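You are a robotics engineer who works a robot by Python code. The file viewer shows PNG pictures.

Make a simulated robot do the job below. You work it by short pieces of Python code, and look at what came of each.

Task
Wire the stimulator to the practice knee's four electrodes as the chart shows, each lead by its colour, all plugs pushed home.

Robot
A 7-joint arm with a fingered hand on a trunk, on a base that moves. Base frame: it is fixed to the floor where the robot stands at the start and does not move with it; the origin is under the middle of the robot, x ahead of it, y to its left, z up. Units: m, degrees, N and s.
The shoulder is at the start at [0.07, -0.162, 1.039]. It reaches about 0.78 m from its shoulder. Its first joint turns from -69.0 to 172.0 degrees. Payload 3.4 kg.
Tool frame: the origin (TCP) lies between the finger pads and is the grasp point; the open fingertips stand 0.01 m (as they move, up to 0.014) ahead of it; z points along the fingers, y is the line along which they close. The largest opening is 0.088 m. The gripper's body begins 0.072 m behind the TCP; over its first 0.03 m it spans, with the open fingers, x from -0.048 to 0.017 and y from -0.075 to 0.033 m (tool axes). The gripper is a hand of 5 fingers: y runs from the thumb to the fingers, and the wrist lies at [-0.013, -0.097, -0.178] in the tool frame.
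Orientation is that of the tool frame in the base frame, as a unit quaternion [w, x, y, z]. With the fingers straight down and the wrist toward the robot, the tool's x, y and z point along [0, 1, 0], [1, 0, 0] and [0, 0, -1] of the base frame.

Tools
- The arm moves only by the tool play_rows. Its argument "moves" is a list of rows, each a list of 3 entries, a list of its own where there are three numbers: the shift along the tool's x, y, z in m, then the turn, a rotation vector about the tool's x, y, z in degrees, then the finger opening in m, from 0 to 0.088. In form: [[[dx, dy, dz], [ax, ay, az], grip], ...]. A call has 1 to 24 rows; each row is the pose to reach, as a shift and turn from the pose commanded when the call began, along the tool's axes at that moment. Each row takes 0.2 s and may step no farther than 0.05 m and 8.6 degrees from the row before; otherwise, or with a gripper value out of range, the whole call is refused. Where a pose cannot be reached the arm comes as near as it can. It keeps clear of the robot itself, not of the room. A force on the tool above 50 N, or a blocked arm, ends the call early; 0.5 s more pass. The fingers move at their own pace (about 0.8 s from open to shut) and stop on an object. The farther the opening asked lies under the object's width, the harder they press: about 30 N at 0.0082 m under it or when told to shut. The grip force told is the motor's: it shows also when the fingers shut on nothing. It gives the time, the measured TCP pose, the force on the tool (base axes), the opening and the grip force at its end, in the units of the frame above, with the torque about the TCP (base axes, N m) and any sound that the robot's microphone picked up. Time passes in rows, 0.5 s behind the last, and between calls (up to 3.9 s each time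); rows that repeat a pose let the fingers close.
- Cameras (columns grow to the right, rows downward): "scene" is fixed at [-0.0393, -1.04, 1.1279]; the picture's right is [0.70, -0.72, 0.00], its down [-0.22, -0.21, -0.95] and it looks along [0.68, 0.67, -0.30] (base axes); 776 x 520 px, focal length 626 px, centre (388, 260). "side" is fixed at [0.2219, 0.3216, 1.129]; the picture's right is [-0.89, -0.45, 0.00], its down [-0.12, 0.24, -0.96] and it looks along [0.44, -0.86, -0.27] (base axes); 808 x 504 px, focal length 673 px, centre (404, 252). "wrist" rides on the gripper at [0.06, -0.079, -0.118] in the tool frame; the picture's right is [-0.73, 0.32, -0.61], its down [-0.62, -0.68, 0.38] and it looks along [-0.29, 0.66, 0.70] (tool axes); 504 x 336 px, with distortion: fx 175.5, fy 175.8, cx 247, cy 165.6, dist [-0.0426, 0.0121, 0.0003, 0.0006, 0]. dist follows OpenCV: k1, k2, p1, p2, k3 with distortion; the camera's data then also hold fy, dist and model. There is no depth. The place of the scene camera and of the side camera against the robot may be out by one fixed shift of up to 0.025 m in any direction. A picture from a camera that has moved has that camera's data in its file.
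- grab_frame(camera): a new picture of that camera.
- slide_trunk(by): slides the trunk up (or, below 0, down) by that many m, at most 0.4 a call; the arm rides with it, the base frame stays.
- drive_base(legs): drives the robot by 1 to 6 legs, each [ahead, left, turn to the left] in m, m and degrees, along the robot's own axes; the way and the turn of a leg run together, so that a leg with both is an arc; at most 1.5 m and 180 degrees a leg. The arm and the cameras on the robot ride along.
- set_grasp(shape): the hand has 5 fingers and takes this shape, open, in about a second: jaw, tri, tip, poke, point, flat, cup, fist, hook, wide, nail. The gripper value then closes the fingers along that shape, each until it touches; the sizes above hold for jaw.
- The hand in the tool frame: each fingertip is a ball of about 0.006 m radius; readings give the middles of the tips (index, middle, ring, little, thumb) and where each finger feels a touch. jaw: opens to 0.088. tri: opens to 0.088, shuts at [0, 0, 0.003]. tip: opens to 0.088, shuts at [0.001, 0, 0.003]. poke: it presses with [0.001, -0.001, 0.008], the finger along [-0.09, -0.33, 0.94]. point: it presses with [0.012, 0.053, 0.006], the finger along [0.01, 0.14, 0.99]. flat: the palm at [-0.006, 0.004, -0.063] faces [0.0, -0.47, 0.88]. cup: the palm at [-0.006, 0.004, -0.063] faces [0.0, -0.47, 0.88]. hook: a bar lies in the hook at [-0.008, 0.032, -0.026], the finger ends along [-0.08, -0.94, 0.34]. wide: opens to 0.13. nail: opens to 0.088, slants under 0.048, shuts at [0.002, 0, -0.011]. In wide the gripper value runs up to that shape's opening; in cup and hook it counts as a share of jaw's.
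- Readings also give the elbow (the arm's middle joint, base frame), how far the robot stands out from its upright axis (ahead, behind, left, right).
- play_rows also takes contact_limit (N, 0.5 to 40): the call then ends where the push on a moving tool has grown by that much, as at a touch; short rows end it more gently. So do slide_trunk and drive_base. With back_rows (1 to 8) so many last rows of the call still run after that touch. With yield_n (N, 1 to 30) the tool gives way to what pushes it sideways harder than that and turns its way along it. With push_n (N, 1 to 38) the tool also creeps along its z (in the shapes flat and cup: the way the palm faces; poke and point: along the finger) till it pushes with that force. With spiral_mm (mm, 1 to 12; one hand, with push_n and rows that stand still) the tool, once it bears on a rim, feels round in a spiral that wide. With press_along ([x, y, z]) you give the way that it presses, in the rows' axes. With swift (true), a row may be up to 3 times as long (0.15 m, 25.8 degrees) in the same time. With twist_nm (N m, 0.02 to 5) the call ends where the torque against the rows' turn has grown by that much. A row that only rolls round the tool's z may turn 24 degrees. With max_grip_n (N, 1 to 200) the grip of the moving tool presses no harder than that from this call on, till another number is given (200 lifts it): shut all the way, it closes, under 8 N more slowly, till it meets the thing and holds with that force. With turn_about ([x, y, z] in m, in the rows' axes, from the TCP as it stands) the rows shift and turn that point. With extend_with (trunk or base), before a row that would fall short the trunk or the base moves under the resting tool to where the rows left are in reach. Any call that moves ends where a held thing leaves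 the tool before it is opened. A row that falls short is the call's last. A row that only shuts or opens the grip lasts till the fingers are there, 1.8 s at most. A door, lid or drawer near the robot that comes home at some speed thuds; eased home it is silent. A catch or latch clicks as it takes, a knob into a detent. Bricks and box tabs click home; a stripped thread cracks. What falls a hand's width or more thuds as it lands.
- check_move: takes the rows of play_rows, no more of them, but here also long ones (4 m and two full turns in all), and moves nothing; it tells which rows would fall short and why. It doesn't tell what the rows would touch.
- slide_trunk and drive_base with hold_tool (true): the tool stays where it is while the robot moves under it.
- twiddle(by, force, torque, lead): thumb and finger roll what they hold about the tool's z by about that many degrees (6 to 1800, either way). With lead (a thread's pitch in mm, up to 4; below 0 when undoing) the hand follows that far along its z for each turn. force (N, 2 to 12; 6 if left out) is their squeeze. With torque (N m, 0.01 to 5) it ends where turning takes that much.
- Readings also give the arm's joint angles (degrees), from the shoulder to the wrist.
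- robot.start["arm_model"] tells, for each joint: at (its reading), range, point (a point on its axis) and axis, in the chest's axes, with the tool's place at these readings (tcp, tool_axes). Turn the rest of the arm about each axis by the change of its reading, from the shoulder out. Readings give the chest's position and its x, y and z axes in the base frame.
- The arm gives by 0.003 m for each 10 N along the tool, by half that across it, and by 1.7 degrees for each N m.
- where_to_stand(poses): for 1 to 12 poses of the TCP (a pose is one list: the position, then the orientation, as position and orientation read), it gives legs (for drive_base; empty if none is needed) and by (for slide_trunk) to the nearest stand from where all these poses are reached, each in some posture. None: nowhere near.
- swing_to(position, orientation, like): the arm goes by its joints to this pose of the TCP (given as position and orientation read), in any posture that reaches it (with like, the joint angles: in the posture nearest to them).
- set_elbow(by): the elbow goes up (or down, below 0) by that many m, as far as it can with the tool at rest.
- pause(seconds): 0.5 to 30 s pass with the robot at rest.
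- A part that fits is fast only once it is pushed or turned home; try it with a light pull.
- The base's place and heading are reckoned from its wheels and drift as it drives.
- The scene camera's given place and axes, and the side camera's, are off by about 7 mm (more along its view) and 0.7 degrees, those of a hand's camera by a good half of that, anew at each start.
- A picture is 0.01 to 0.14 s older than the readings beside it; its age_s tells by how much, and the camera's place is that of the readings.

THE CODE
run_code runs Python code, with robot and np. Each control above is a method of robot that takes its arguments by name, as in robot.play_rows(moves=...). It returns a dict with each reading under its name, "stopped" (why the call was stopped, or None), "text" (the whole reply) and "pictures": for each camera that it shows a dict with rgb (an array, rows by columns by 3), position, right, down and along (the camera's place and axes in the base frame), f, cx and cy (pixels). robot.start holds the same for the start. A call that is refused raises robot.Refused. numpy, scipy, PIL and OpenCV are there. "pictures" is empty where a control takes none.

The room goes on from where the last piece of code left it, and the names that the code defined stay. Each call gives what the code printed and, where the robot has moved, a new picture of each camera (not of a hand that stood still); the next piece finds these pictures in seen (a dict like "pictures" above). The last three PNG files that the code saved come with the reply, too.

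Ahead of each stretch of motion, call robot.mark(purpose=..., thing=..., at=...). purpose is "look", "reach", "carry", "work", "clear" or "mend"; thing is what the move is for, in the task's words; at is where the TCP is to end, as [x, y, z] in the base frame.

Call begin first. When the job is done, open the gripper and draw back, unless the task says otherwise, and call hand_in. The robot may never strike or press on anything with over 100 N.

Request:
begin()

```text
The code runs in /workdir/runs/start0.
clock: 0.0
position: [0.3181, -0.4453, 1.1227]
orientation: [-0.001, 0.707, 0.708, 0.0]
wrist_force: [0.4, 0.1, -0.2]
wrist_torque: [-0.01, 0.02, 0.01]
grip_width: 0.0878
finger_force: 0.1
shape: jaw
fingertips: [[0.0049, 0.0482, 0.0019], [-0.0095, 0.0501, 0.0035], [-0.0238, 0.05, -0.0001], [-0.0354, 0.0484, -0.0157], [0.0001, -0.0506, 0.002]]
joint angles: [25.1, 146.9, -31.5, 97.0, -24.7, 56.5, 153.8]
elbow: [-0.0142, -0.3421, 1.2749]
trunk travel left (down, up): [-0.525, 0.415]
robot x, y, heading: [-0.0005, 0.0013, 0.1]
stands out: [0.382, 0.261, 0.261, 0.507]
chest position: [-0.0016, -0.0008, 1.0387]
chest axes: [[1.0, 0.0, 0.0004], [0.0, 1.0, 0.0022], [-0.0004, -0.0022, 1.0]]
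at 0 s; pictures: scene, wrist, side
```

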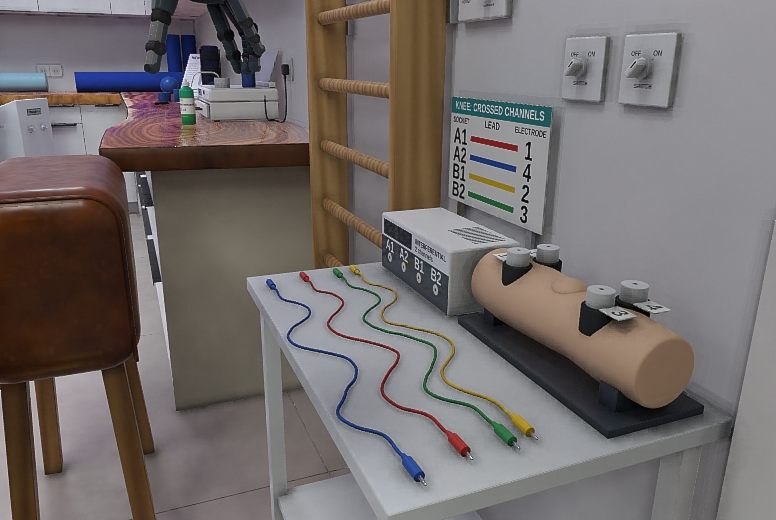

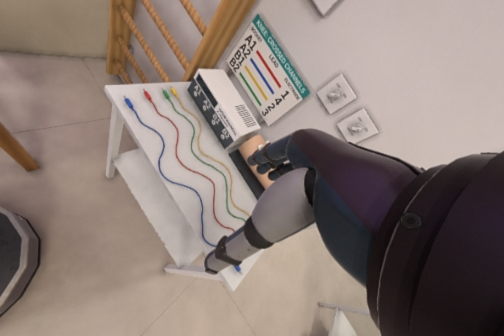

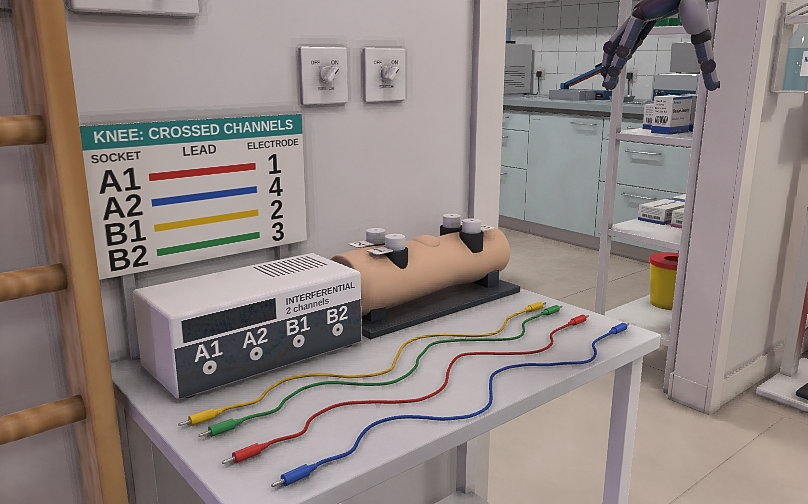

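```python
import numpy as np, cv2, json
from PIL import Image
S=robot.start
print(S.keys())
for k,v in S.items():
    if k not in('pictures','text'): print(k,v)
P0=S['pictures']
for c,p in P0.items():
    print(c,{k:(v if k!='rgb' else v.shape) for k,v in p.items()})
def crop(p,x0,y0,x1,y1,s,name,grid=True):
    im=p['rgb'] if isinstance(p,dict) else p
    c=cv2.resize(np.ascontiguousarray(im[y0:y1,x0:x1]),None,fx=s,fy=s,interpolation=cv2.INTER_CUBIC)
    if grid:
        st=10 if (x1-x0)<=160 else 20
        for x in range((x0//st+1)*st,x1,st):
            X=int((x-x0+0.5)*s); cv2.line(c,(X,0),(X,7),(255,255,0),1); cv2.putText(c,str(x),(X-12,18),0,0.35,(255,255,0),1)
        for y in range((y0//st+1)*st,y1,st):
            Y=int((y-y0+0.5)*s); cv2.line(c,(0,Y),(7,Y),(255,255,0),1); cv2.putText(c,str(y),(8,Y+4),0,0.35,(255,255,0),1)
    if name: Image.fromarray(c).save(name)
    return c
crop(P0['scene'],370,190,720,450,4,'a.png')
crop(P0['side'],330,195,650,365,4,'b.png')
crop(P0['side'],120,270,400,500,4,'c.png')
```

```text
dict_keys(['stopped', 'text', 'clock', 'position', 'orientation', 'wrist_force', 'wrist_torque', 'grip_width', 'finger_force', 'shape', 'fingertips', 'joint angles', 'elbow', 'trunk travel left (down, up)', 'robot x, y, heading', 'stands out', 'chest position', 'chest axes', 'pictures', 'arm_model'])
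stopped None
clock 0.0
position [0.3181, -0.4453, 1.1227]
orientation [-0.001, 0.707, 0.708, 0.0]
wrist_force [0.4, 0.1, -0.2]
wrist_torque [-0.01, 0.02, 0.01]
grip_width 0.0878
finger_force 0.1
shape jaw
fingertips [[0.0049, 0.0482, 0.0019], [-0.0095, 0.0501, 0.0035], [-0.0238, 0.05, -0.0001], [-0.0354, 0.0484, -0.0157], [0.0001, -0.0506, 0.002]]
joint angles [25.1, 146.9, -31.5, 97.0, -24.7, 56.5, 153.8]
elbow [-0.0142, -0.3421, 1.2749]
trunk travel left (down, up) [-0.525, 0.415]
robot x, y, heading [-0.0005, 0.0013, 0.1]
stands out [0.382, 0.261, 0.261, 0.507]
chest position [-0.0016, -0.0008, 1.0387]
chest axes [[1.0, 0.0, 0.0004], [0.0, 1.0, 0.0022], [-0.0004, -0.0022, 1.0]]
arm_model {'at': [25.07, 146.88, -31.49, 96.98, -24.7, 56.53, 153.78], 'range': [[-66.0, 170.0], [-23.0, 147.0], [-147.0, 147.0], [2.0, 144.0], [-164.0, 164.0], [-81.0, 81.0], [-172.0, 172.0]], 'point': [[0.0705, -0.0928, 0.0002], [0.0705, -0.1594, 0.0003], [0.0376, -0.2098, 0.0708], [-0.0136, -0.3401, 0.2381], [0.0572, -0.3878, 0.2608], [0.2222, -0.4531, 0.2626], [0.2553, -0.4532, 0.2187]], 'axis': [[0.0, -1.0, 0.0022], [-0.906, -0.0009, -0.4233], [-0.3545, -0.5448, 0.76], [0.276, 0.7156, 0.6417], [0.9299, -0.3678, 0.0103], [0.3524, 0.8983, 0.2626], [0.6011, -0.0022, -0.7992]], 'slides': [False, False, False, False, False, False, False], 'tcp': [0.319, -0.441, 0.0847], 'tool_axes': [[-0.0008, 1.0, -0.0034], [1.0, 0.0008, -0.0009], [-0.0009, -0.0034, -1.0]]}
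scene {'position': array([-0.0393, -1.04  ,  1.1279]), 'right': array([ 0.6985, -0.7156,  0.    ]), 'down': array([-0.2158, -0.2106, -0.9534]), 'along': array([ 0.6823,  0.666 , -0.3016]), 'f': 625.7, 'cx': 388.0, 'cy': 260.0, 'age_s': 0.013, 'rgb': (520, 776, 3)}
wrist {'position': array([ 0.238 , -0.3872,  1.2399]), 'right': array([ 0.3233, -0.7262,  0.6068]), 'down': array([-0.6811, -0.6238, -0.3836]), 'along': array([ 0.657 , -0.2891, -0.6962]), 'f': 175.5, 'cx': 247.0, 'cy': 165.6, 'fy': 175.8, 'dist': array([-0.0426,  0.0121,  0.0003,  0.0006,  0.    ]), 'model': 'radial', 'age_s': 0.041, 'rgb': (336, 504, 3)}
side {'position': array([0.2219, 0.3216, 1.129 ]), 'right': array([-0.8914, -0.4533,  0.    ]), 'down': array([-0.1225,  0.2408, -0.9628]), 'along': array([ 0.4365, -0.8582, -0.2702]), 'f': 673.1, 'cx': 404.0, 'cy': 252.0, 'age_s': 0.034, 'rgb': (504, 808, 3)}
at 0 s; pictures: a.png, b.png, c.png
```

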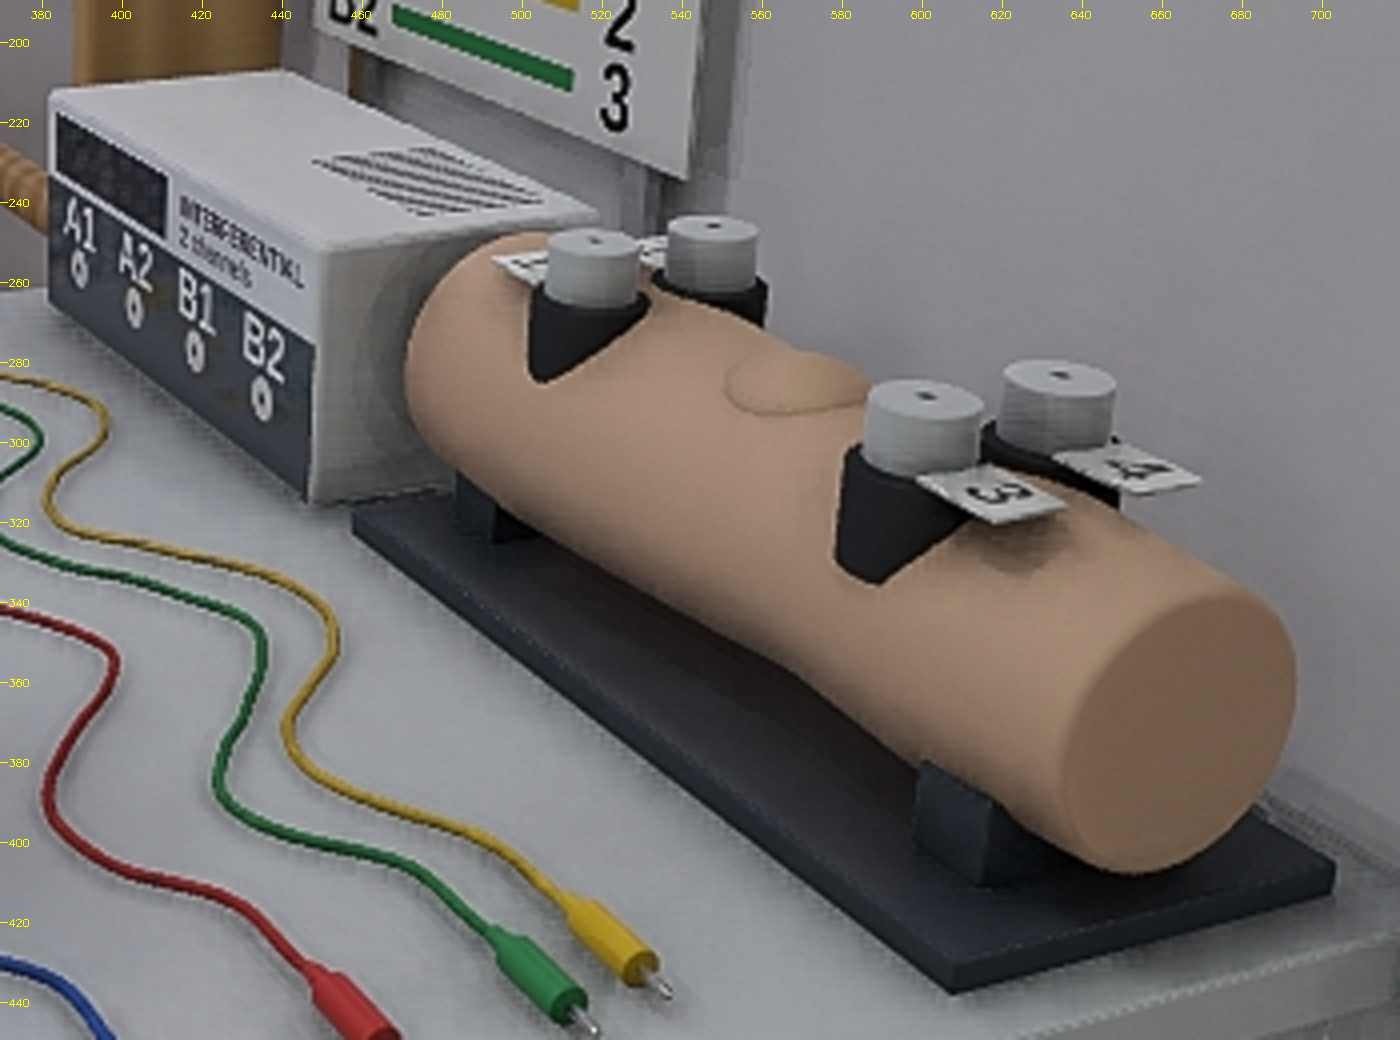

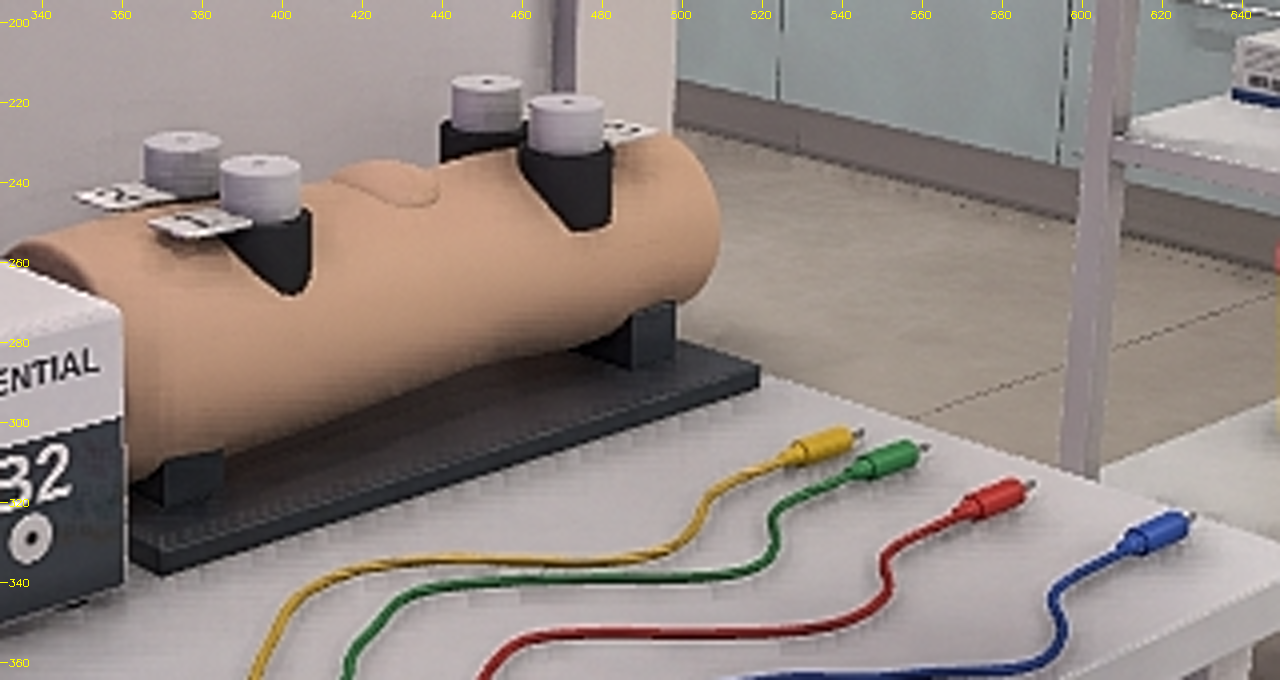

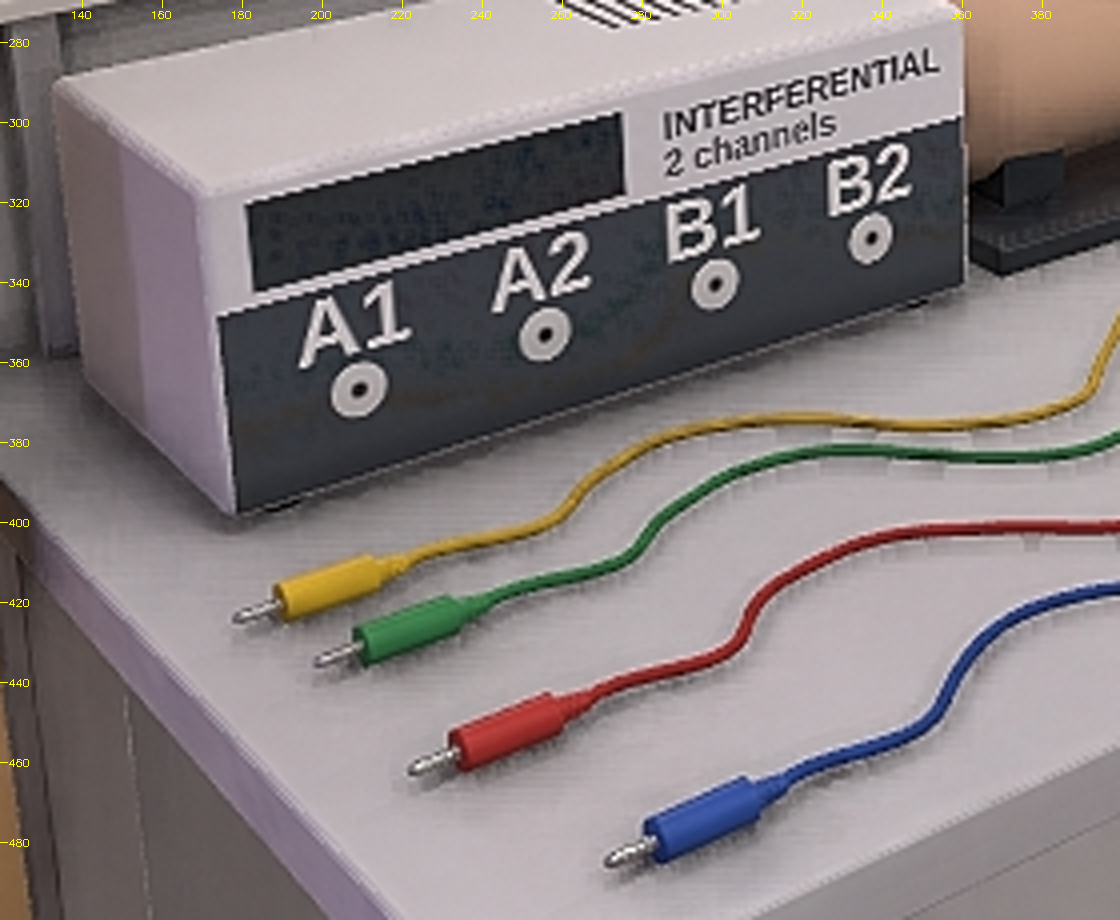

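```python
def avg(cam,n=6):
    ps=[robot.grab_frame(camera=cam)['pictures'][cam] for _ in range(n)]
    p=dict(ps[-1]); p['rgb']=np.clip(np.mean([q['rgb'].astype(float) for q in ps],0)+0.5,0,255).astype(np.uint8)
    return p
A0={c:avg(c) for c in ('scene','side','wrist')}
print(np.abs(A0['scene']['rgb'].astype(int)-P0['scene']['rgb']).mean())
crop(A0['scene'],390,400,550,500,8,'a.png')
crop(A0['scene'],250,235,450,315,7,'b.png')
crop(A0['wrist'],90,60,290,290,5,'c.png')
```

```text
0.6203046523922813
at 0 s; pictures: a.png, b.png, c.png
```

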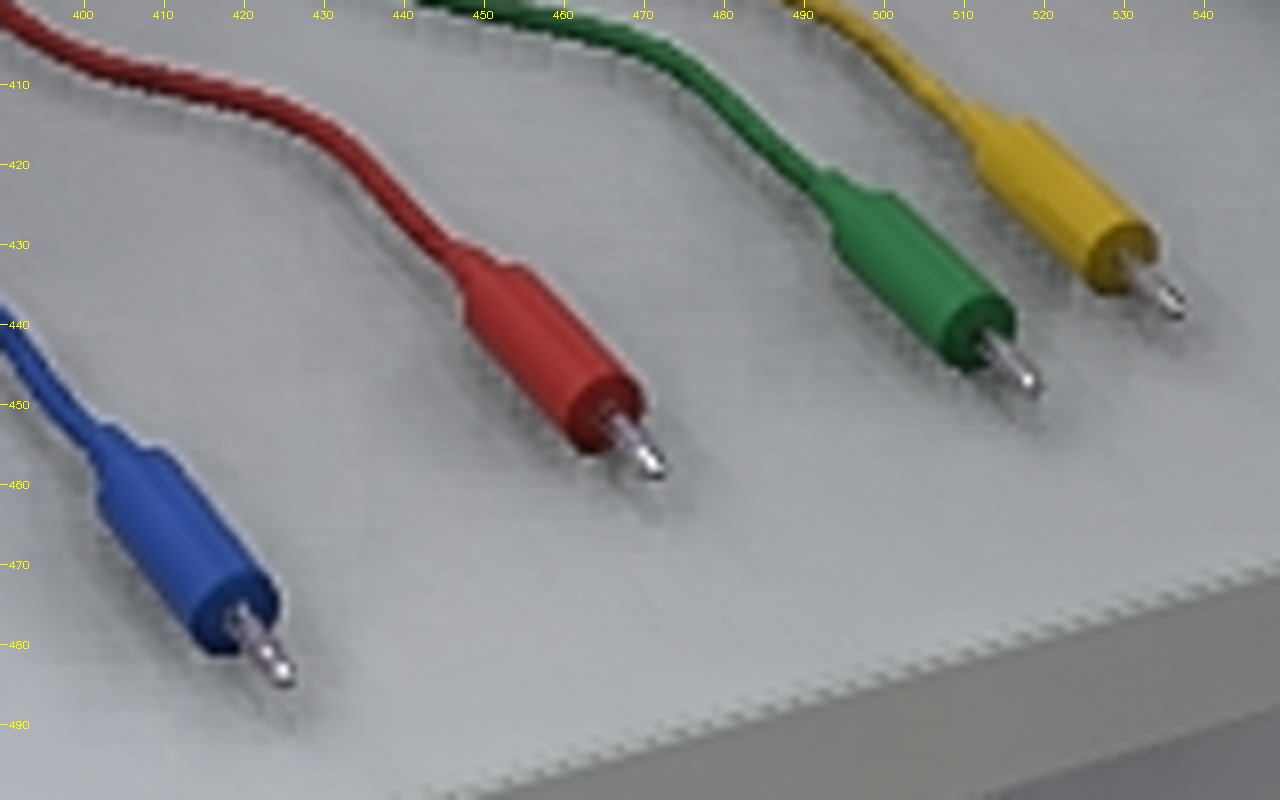

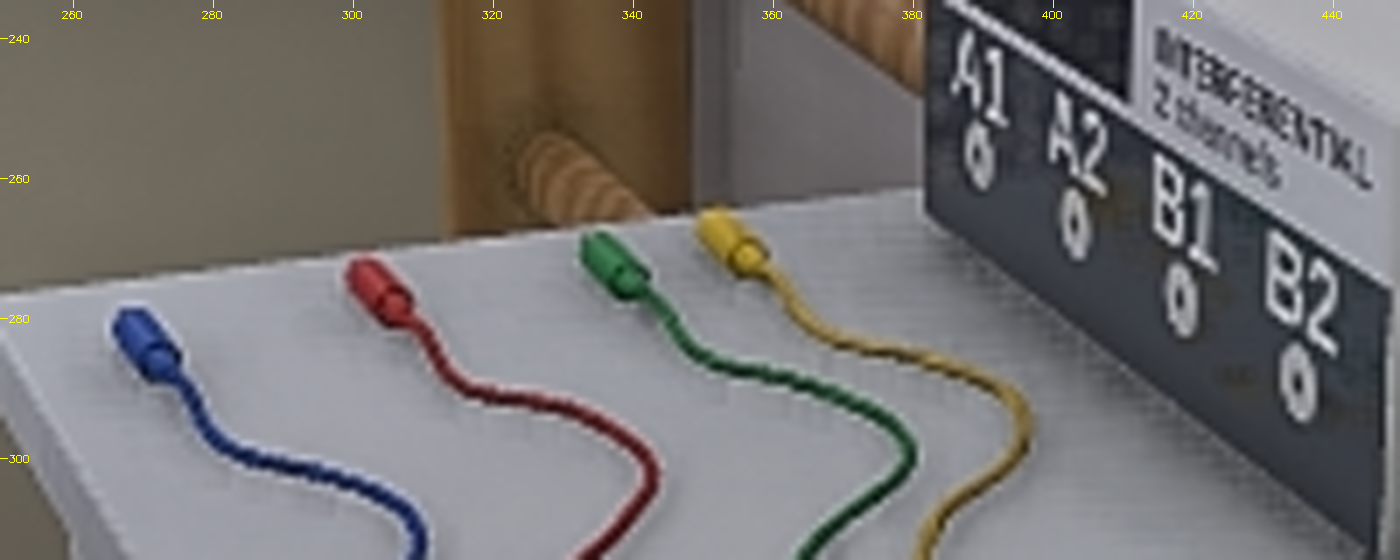

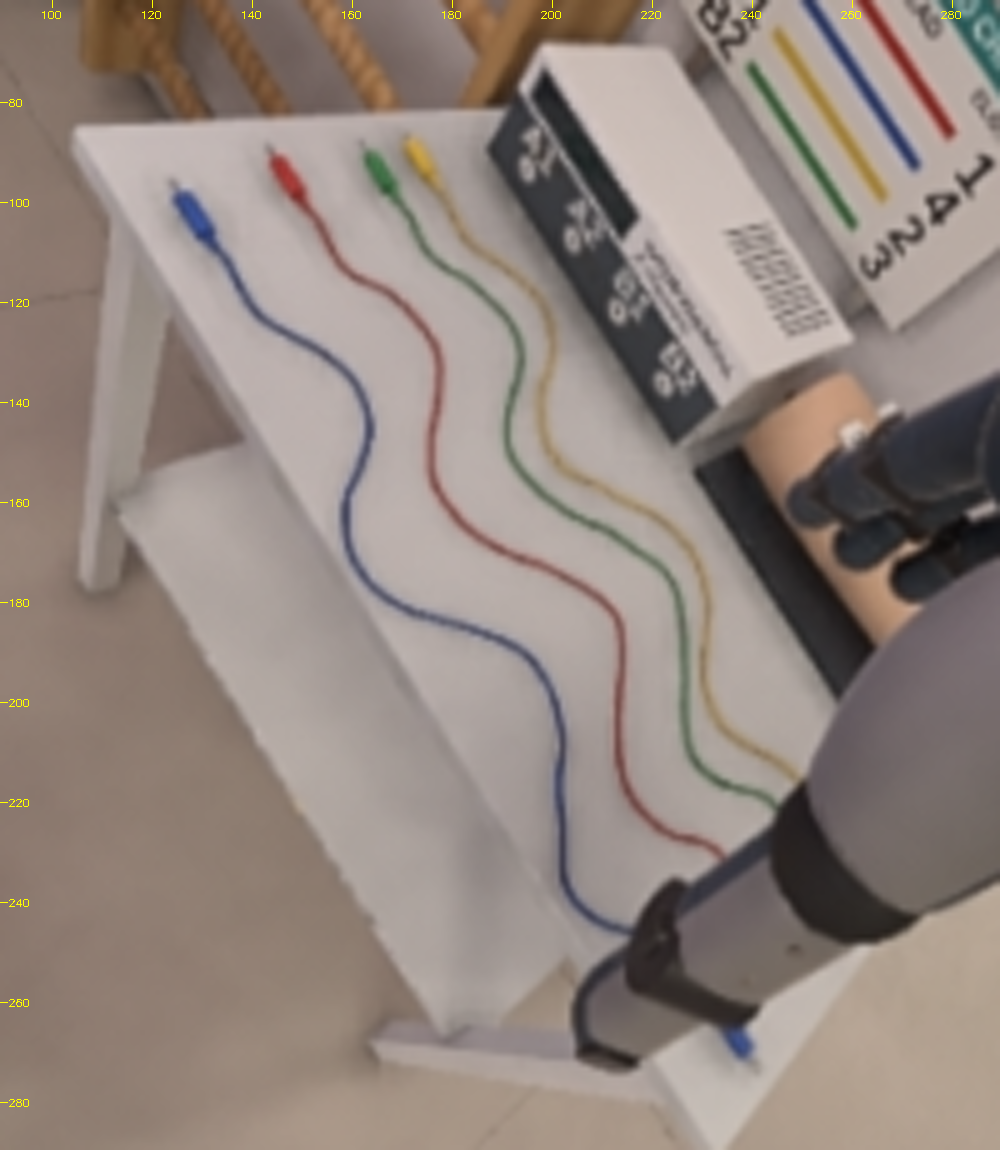

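```python
from scipy.spatial.transform import Rotation as Rot
def q2R(q): return Rot.from_quat([q[1],q[2],q[3],q[0]]).as_matrix()
def R2q(R):
    q=Rot.from_matrix(R).as_quat(); return [q[3],q[0],q[1],q[2]]
def camR(p): return np.array([p['right'],p['down'],p['along']],float)
def proj(p,X):
    X=np.atleast_2d(np.array(X,float)); c=(X-p['position'])@camR(p).T
    x=c[:,0]/c[:,2]; y=c[:,1]/c[:,2]
    if 'dist' in p:
        k1,k2,p1,p2,k3=p['dist']; r2=x*x+y*y; g=1+k1*r2+k2*r2**2+k3*r2**3
        x,y=x*g+2*p1*x*y+p2*(r2+2*x*x), y*g+p1*(r2+2*y*y)+2*p2*x*y
    return np.stack([p['f']*x+p['cx'],p.get('fy',p['f'])*y+p['cy']],1)
def ray(p,u,v):
    if 'dist' in p:
        K=np.array([[p['f'],0,p['cx']],[0,p['fy'],p['cy']],[0,0,1]])
        x,y=cv2.undistortPointsIter(np.array([[[u,v]]],float),K,np.array(p['dist']),None,None,(3,100,1e-10))[0,0]
    else: x,y=(u-p['cx'])/p['f'],(v-p['cy'])/p['f']
    d=camR(p).T@np.array([x,y,1]); return d/np.linalg.norm(d)
def tri(obs):
    A=np.zeros((3,3));b=np.zeros(3)
    for p,(u,v) in obs:
        d=ray(p,u,v);M=np.eye(3)-np.outer(d,d);A+=M;b+=M@p['position']
    X=np.linalg.solve(A,b)
    return X,[np.round(proj(p,X)[0]-uv,1) for p,uv in obs]
def onplane(p,u,v,ax,val):
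    d=ray(p,u,v); t=(val-p['position'][ax])/d[ax]; return p['position']+t*d
np.set_printoptions(precision=4,suppress=True,linewidth=160)
R=q2R(S['orientation']); tips=np.array(S['position'])+np.array(S['fingertips'])@R.T
print(tips)
for c in A0: print(c,proj(A0[c],tips))
crop(A0['scene'],130,0,290,90,8,'a.png')
crop(A0['side'],590,10,740,105,8,'b.png')
crop(A0['side'],340,200,510,275,8,'c.png')
```

```text
[[ 0.3663 -0.4403  1.1207]
 [ 0.3682 -0.4547  1.1191]
 [ 0.3681 -0.469   1.1227]
 [ 0.3666 -0.4807  1.1383]
 [ 0.2675 -0.4453  1.1208]]
scene [[253.4832  69.0547]
 [262.7839  70.7234]
 [270.4191  67.3017]
 [274.9587  51.5851]
 [170.4026  69.8282]]
side [[606.7996  71.1643]
 [607.4509  72.5634]
 [610.2939  69.0569]
 [614.8792  54.4721]
 [707.7483  71.5919]]
wrist [[254.4493 157.3929]
 [263.5489 165.3863]
 [274.9253 172.3881]
 [292.8916 174.943 ]
 [217.056  255.8231]]
at 0 s; pictures: a.png, b.png, c.png
```

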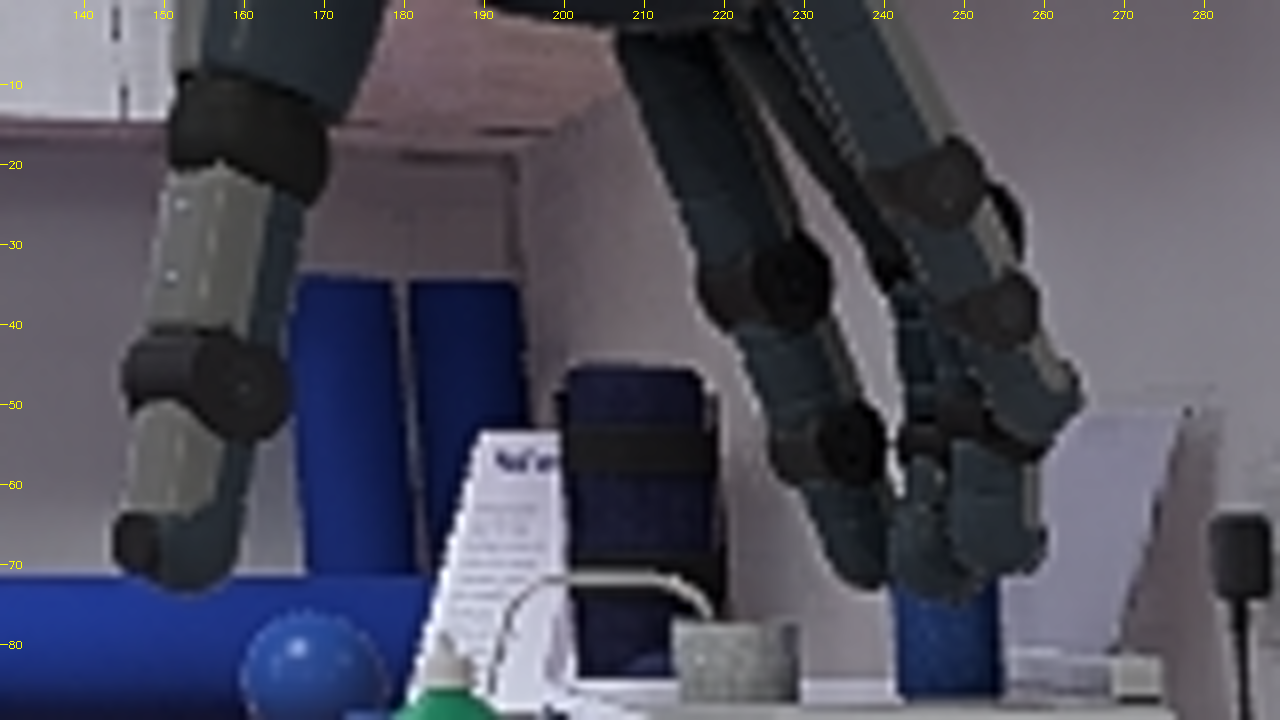

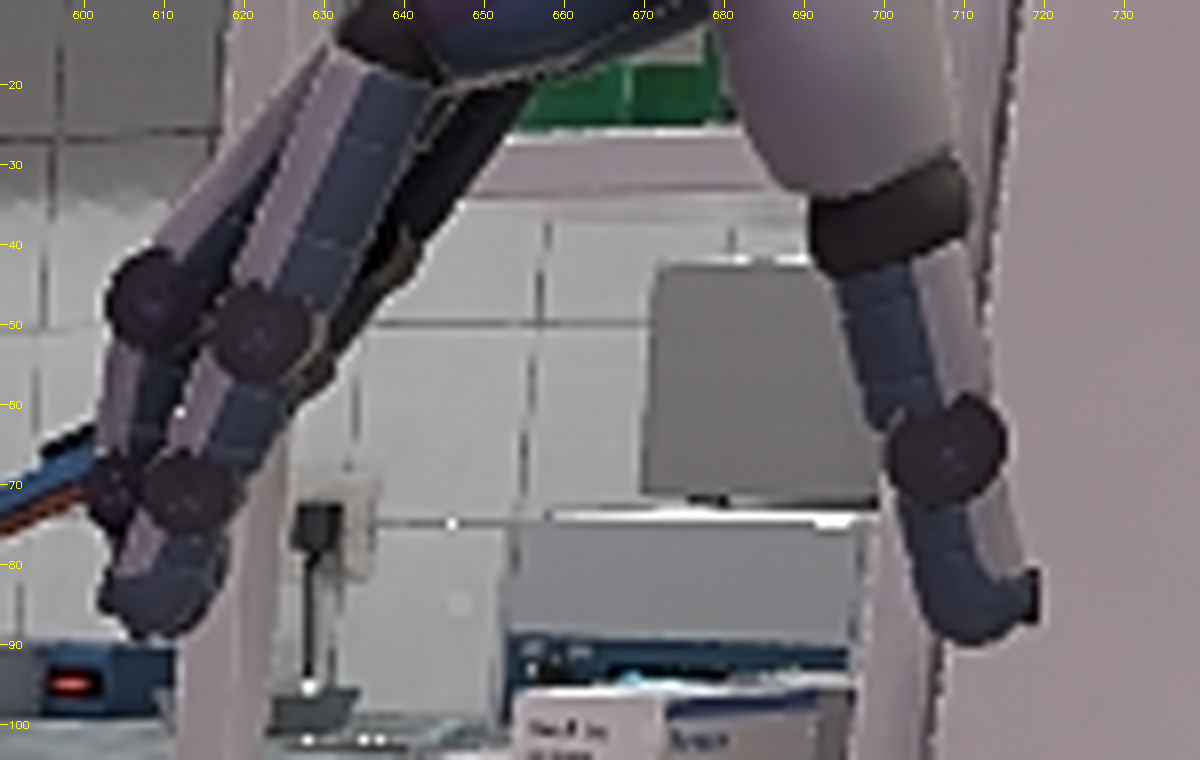

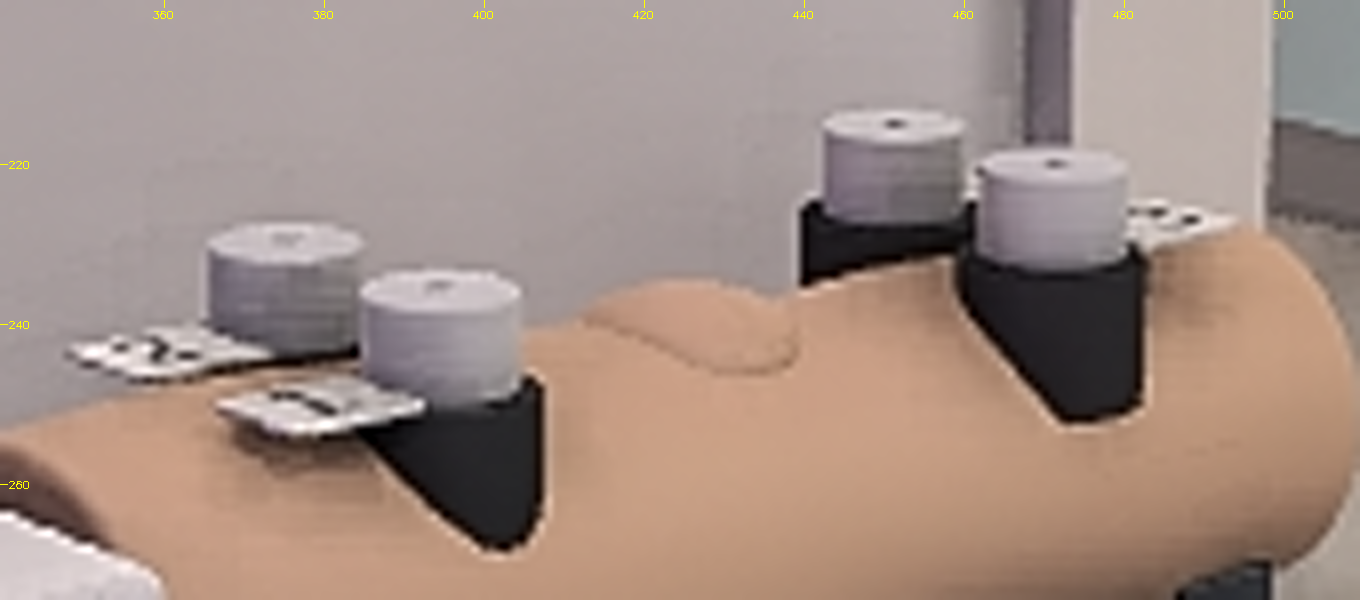

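```python
crop(A0['scene'],440,20,700,250,5,'a.png')
crop(A0['side'],70,30,420,290,4,'b.png')
crop(A0['wrist'],215,0,395,180,6,'c.png')
```

```text
at 0 s; pictures: a.png, b.png, c.png
```

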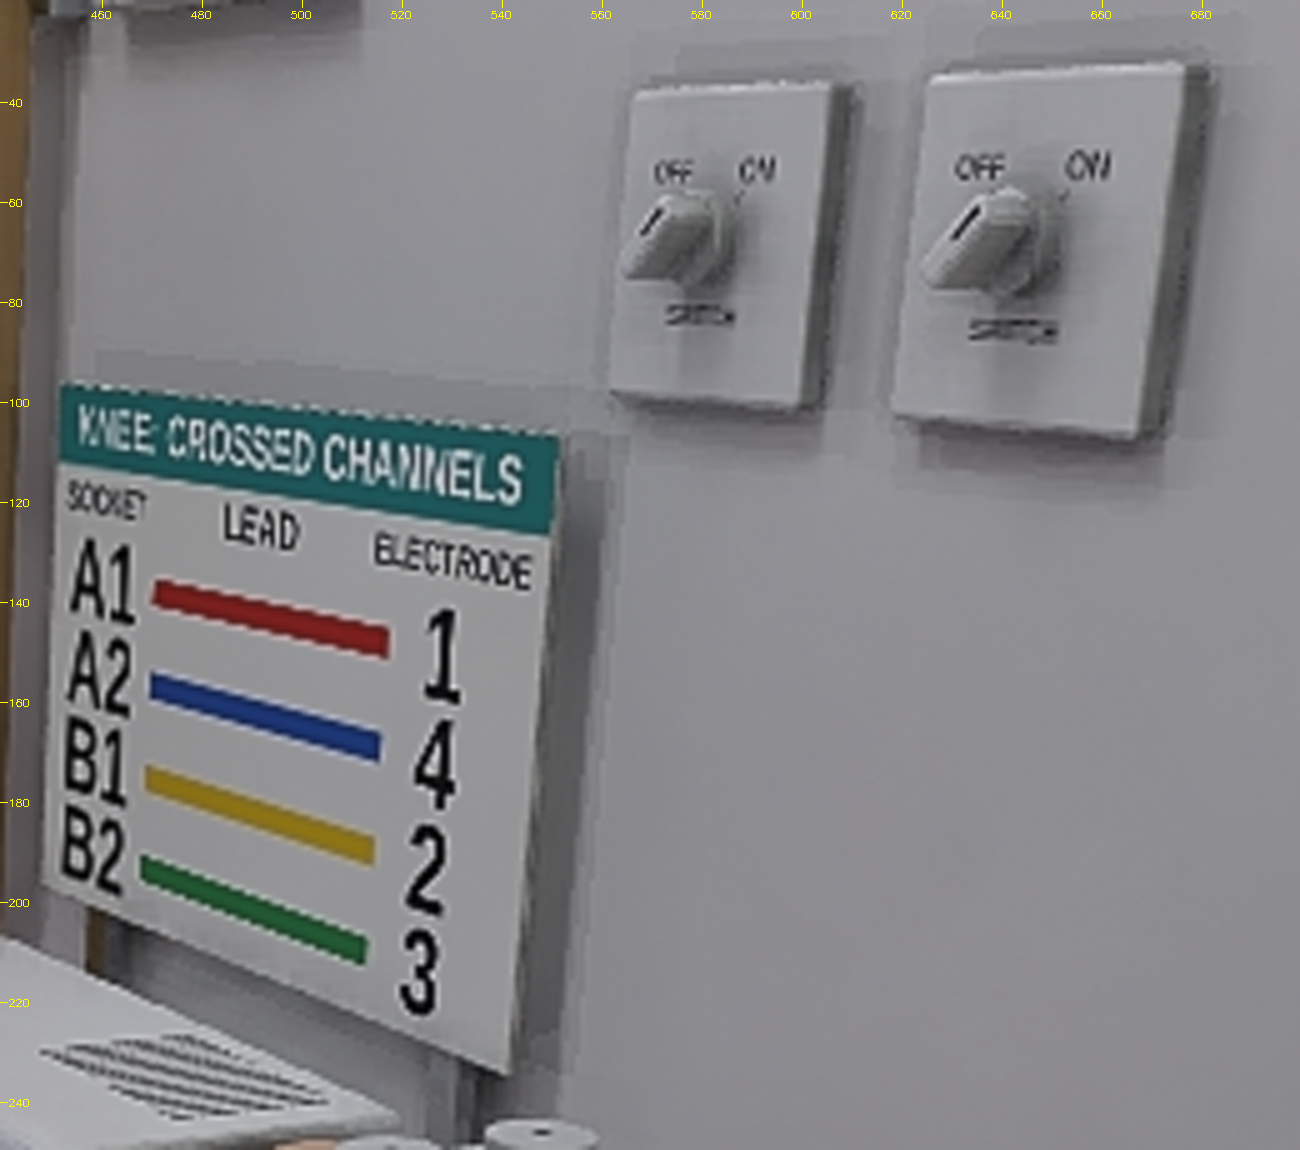

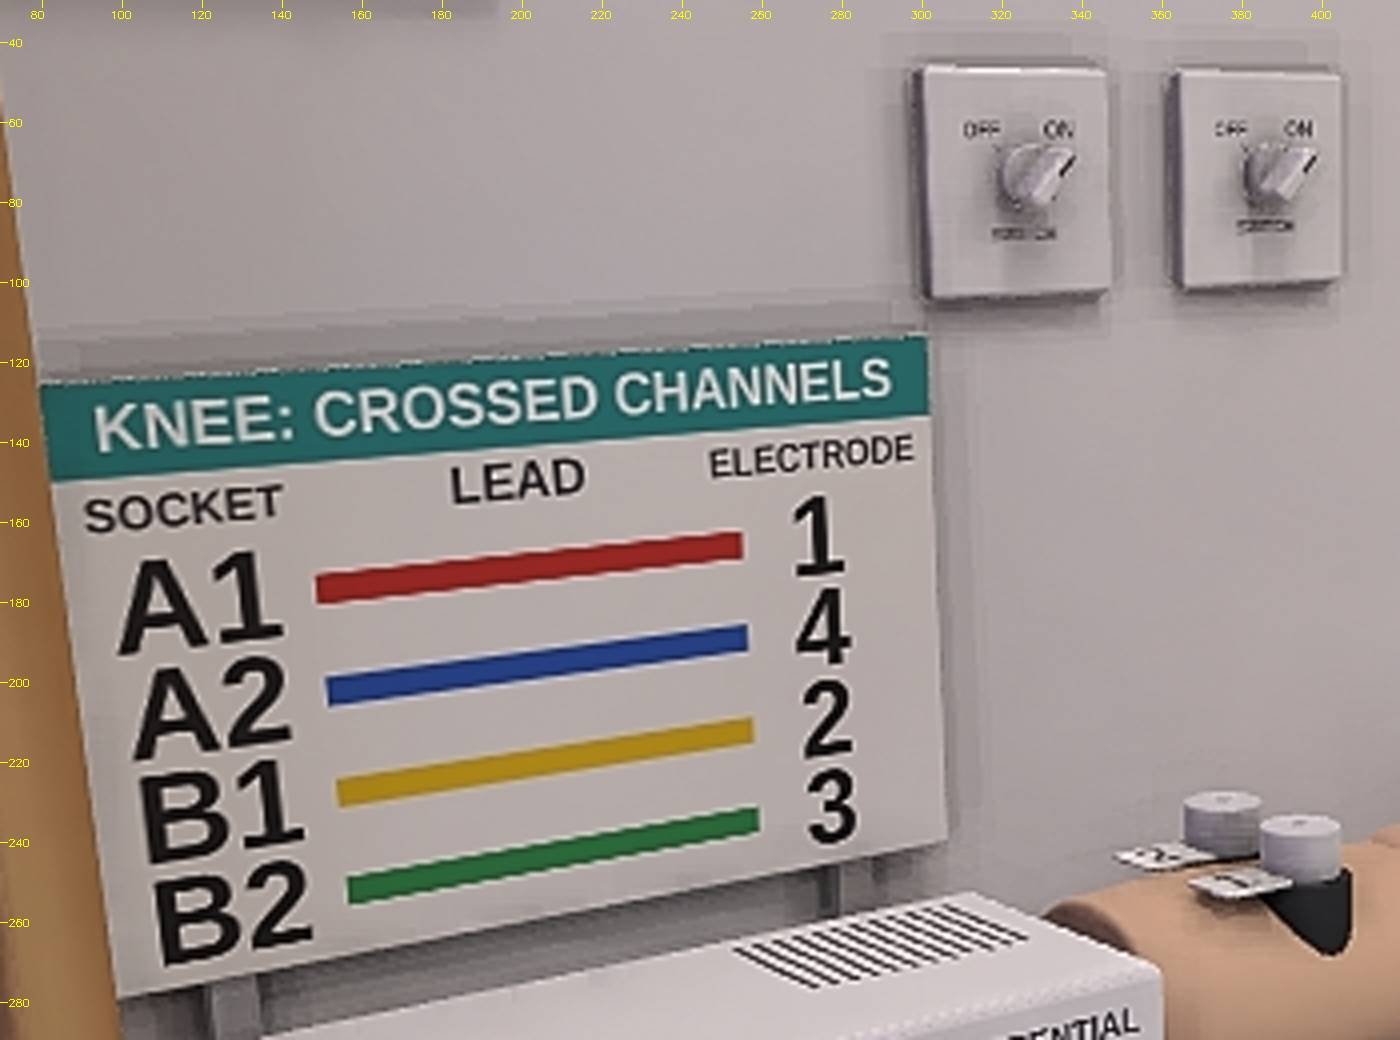

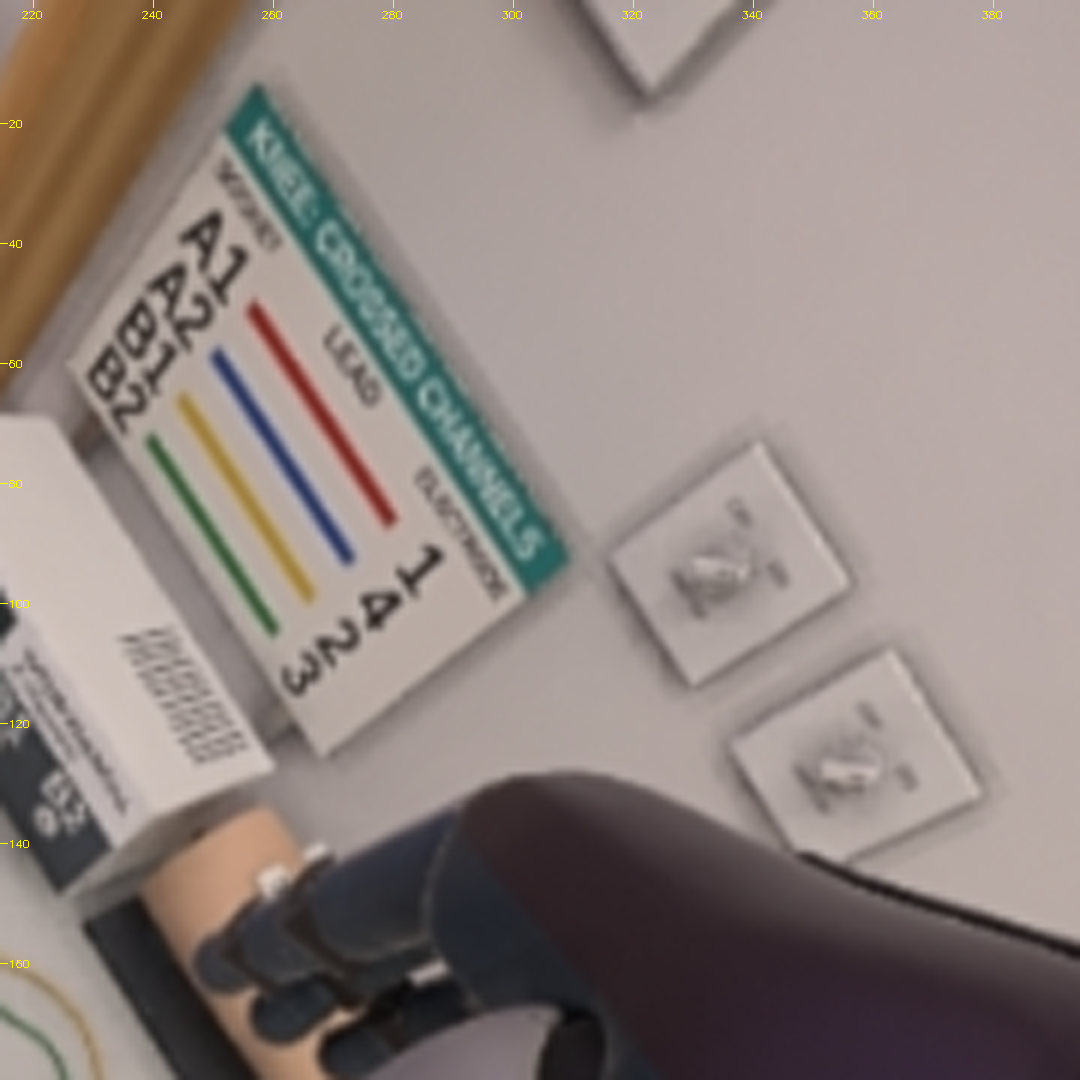

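```python
crop(A0['side'],170,400,330,500,8,'a.png')
crop(A0['side'],515,290,675,365,8,'b.png')
crop(A0['wrist'],190,130,320,295,7,'c.png')
```

```text
at 0 s; pictures: a.png, b.png, c.png
```

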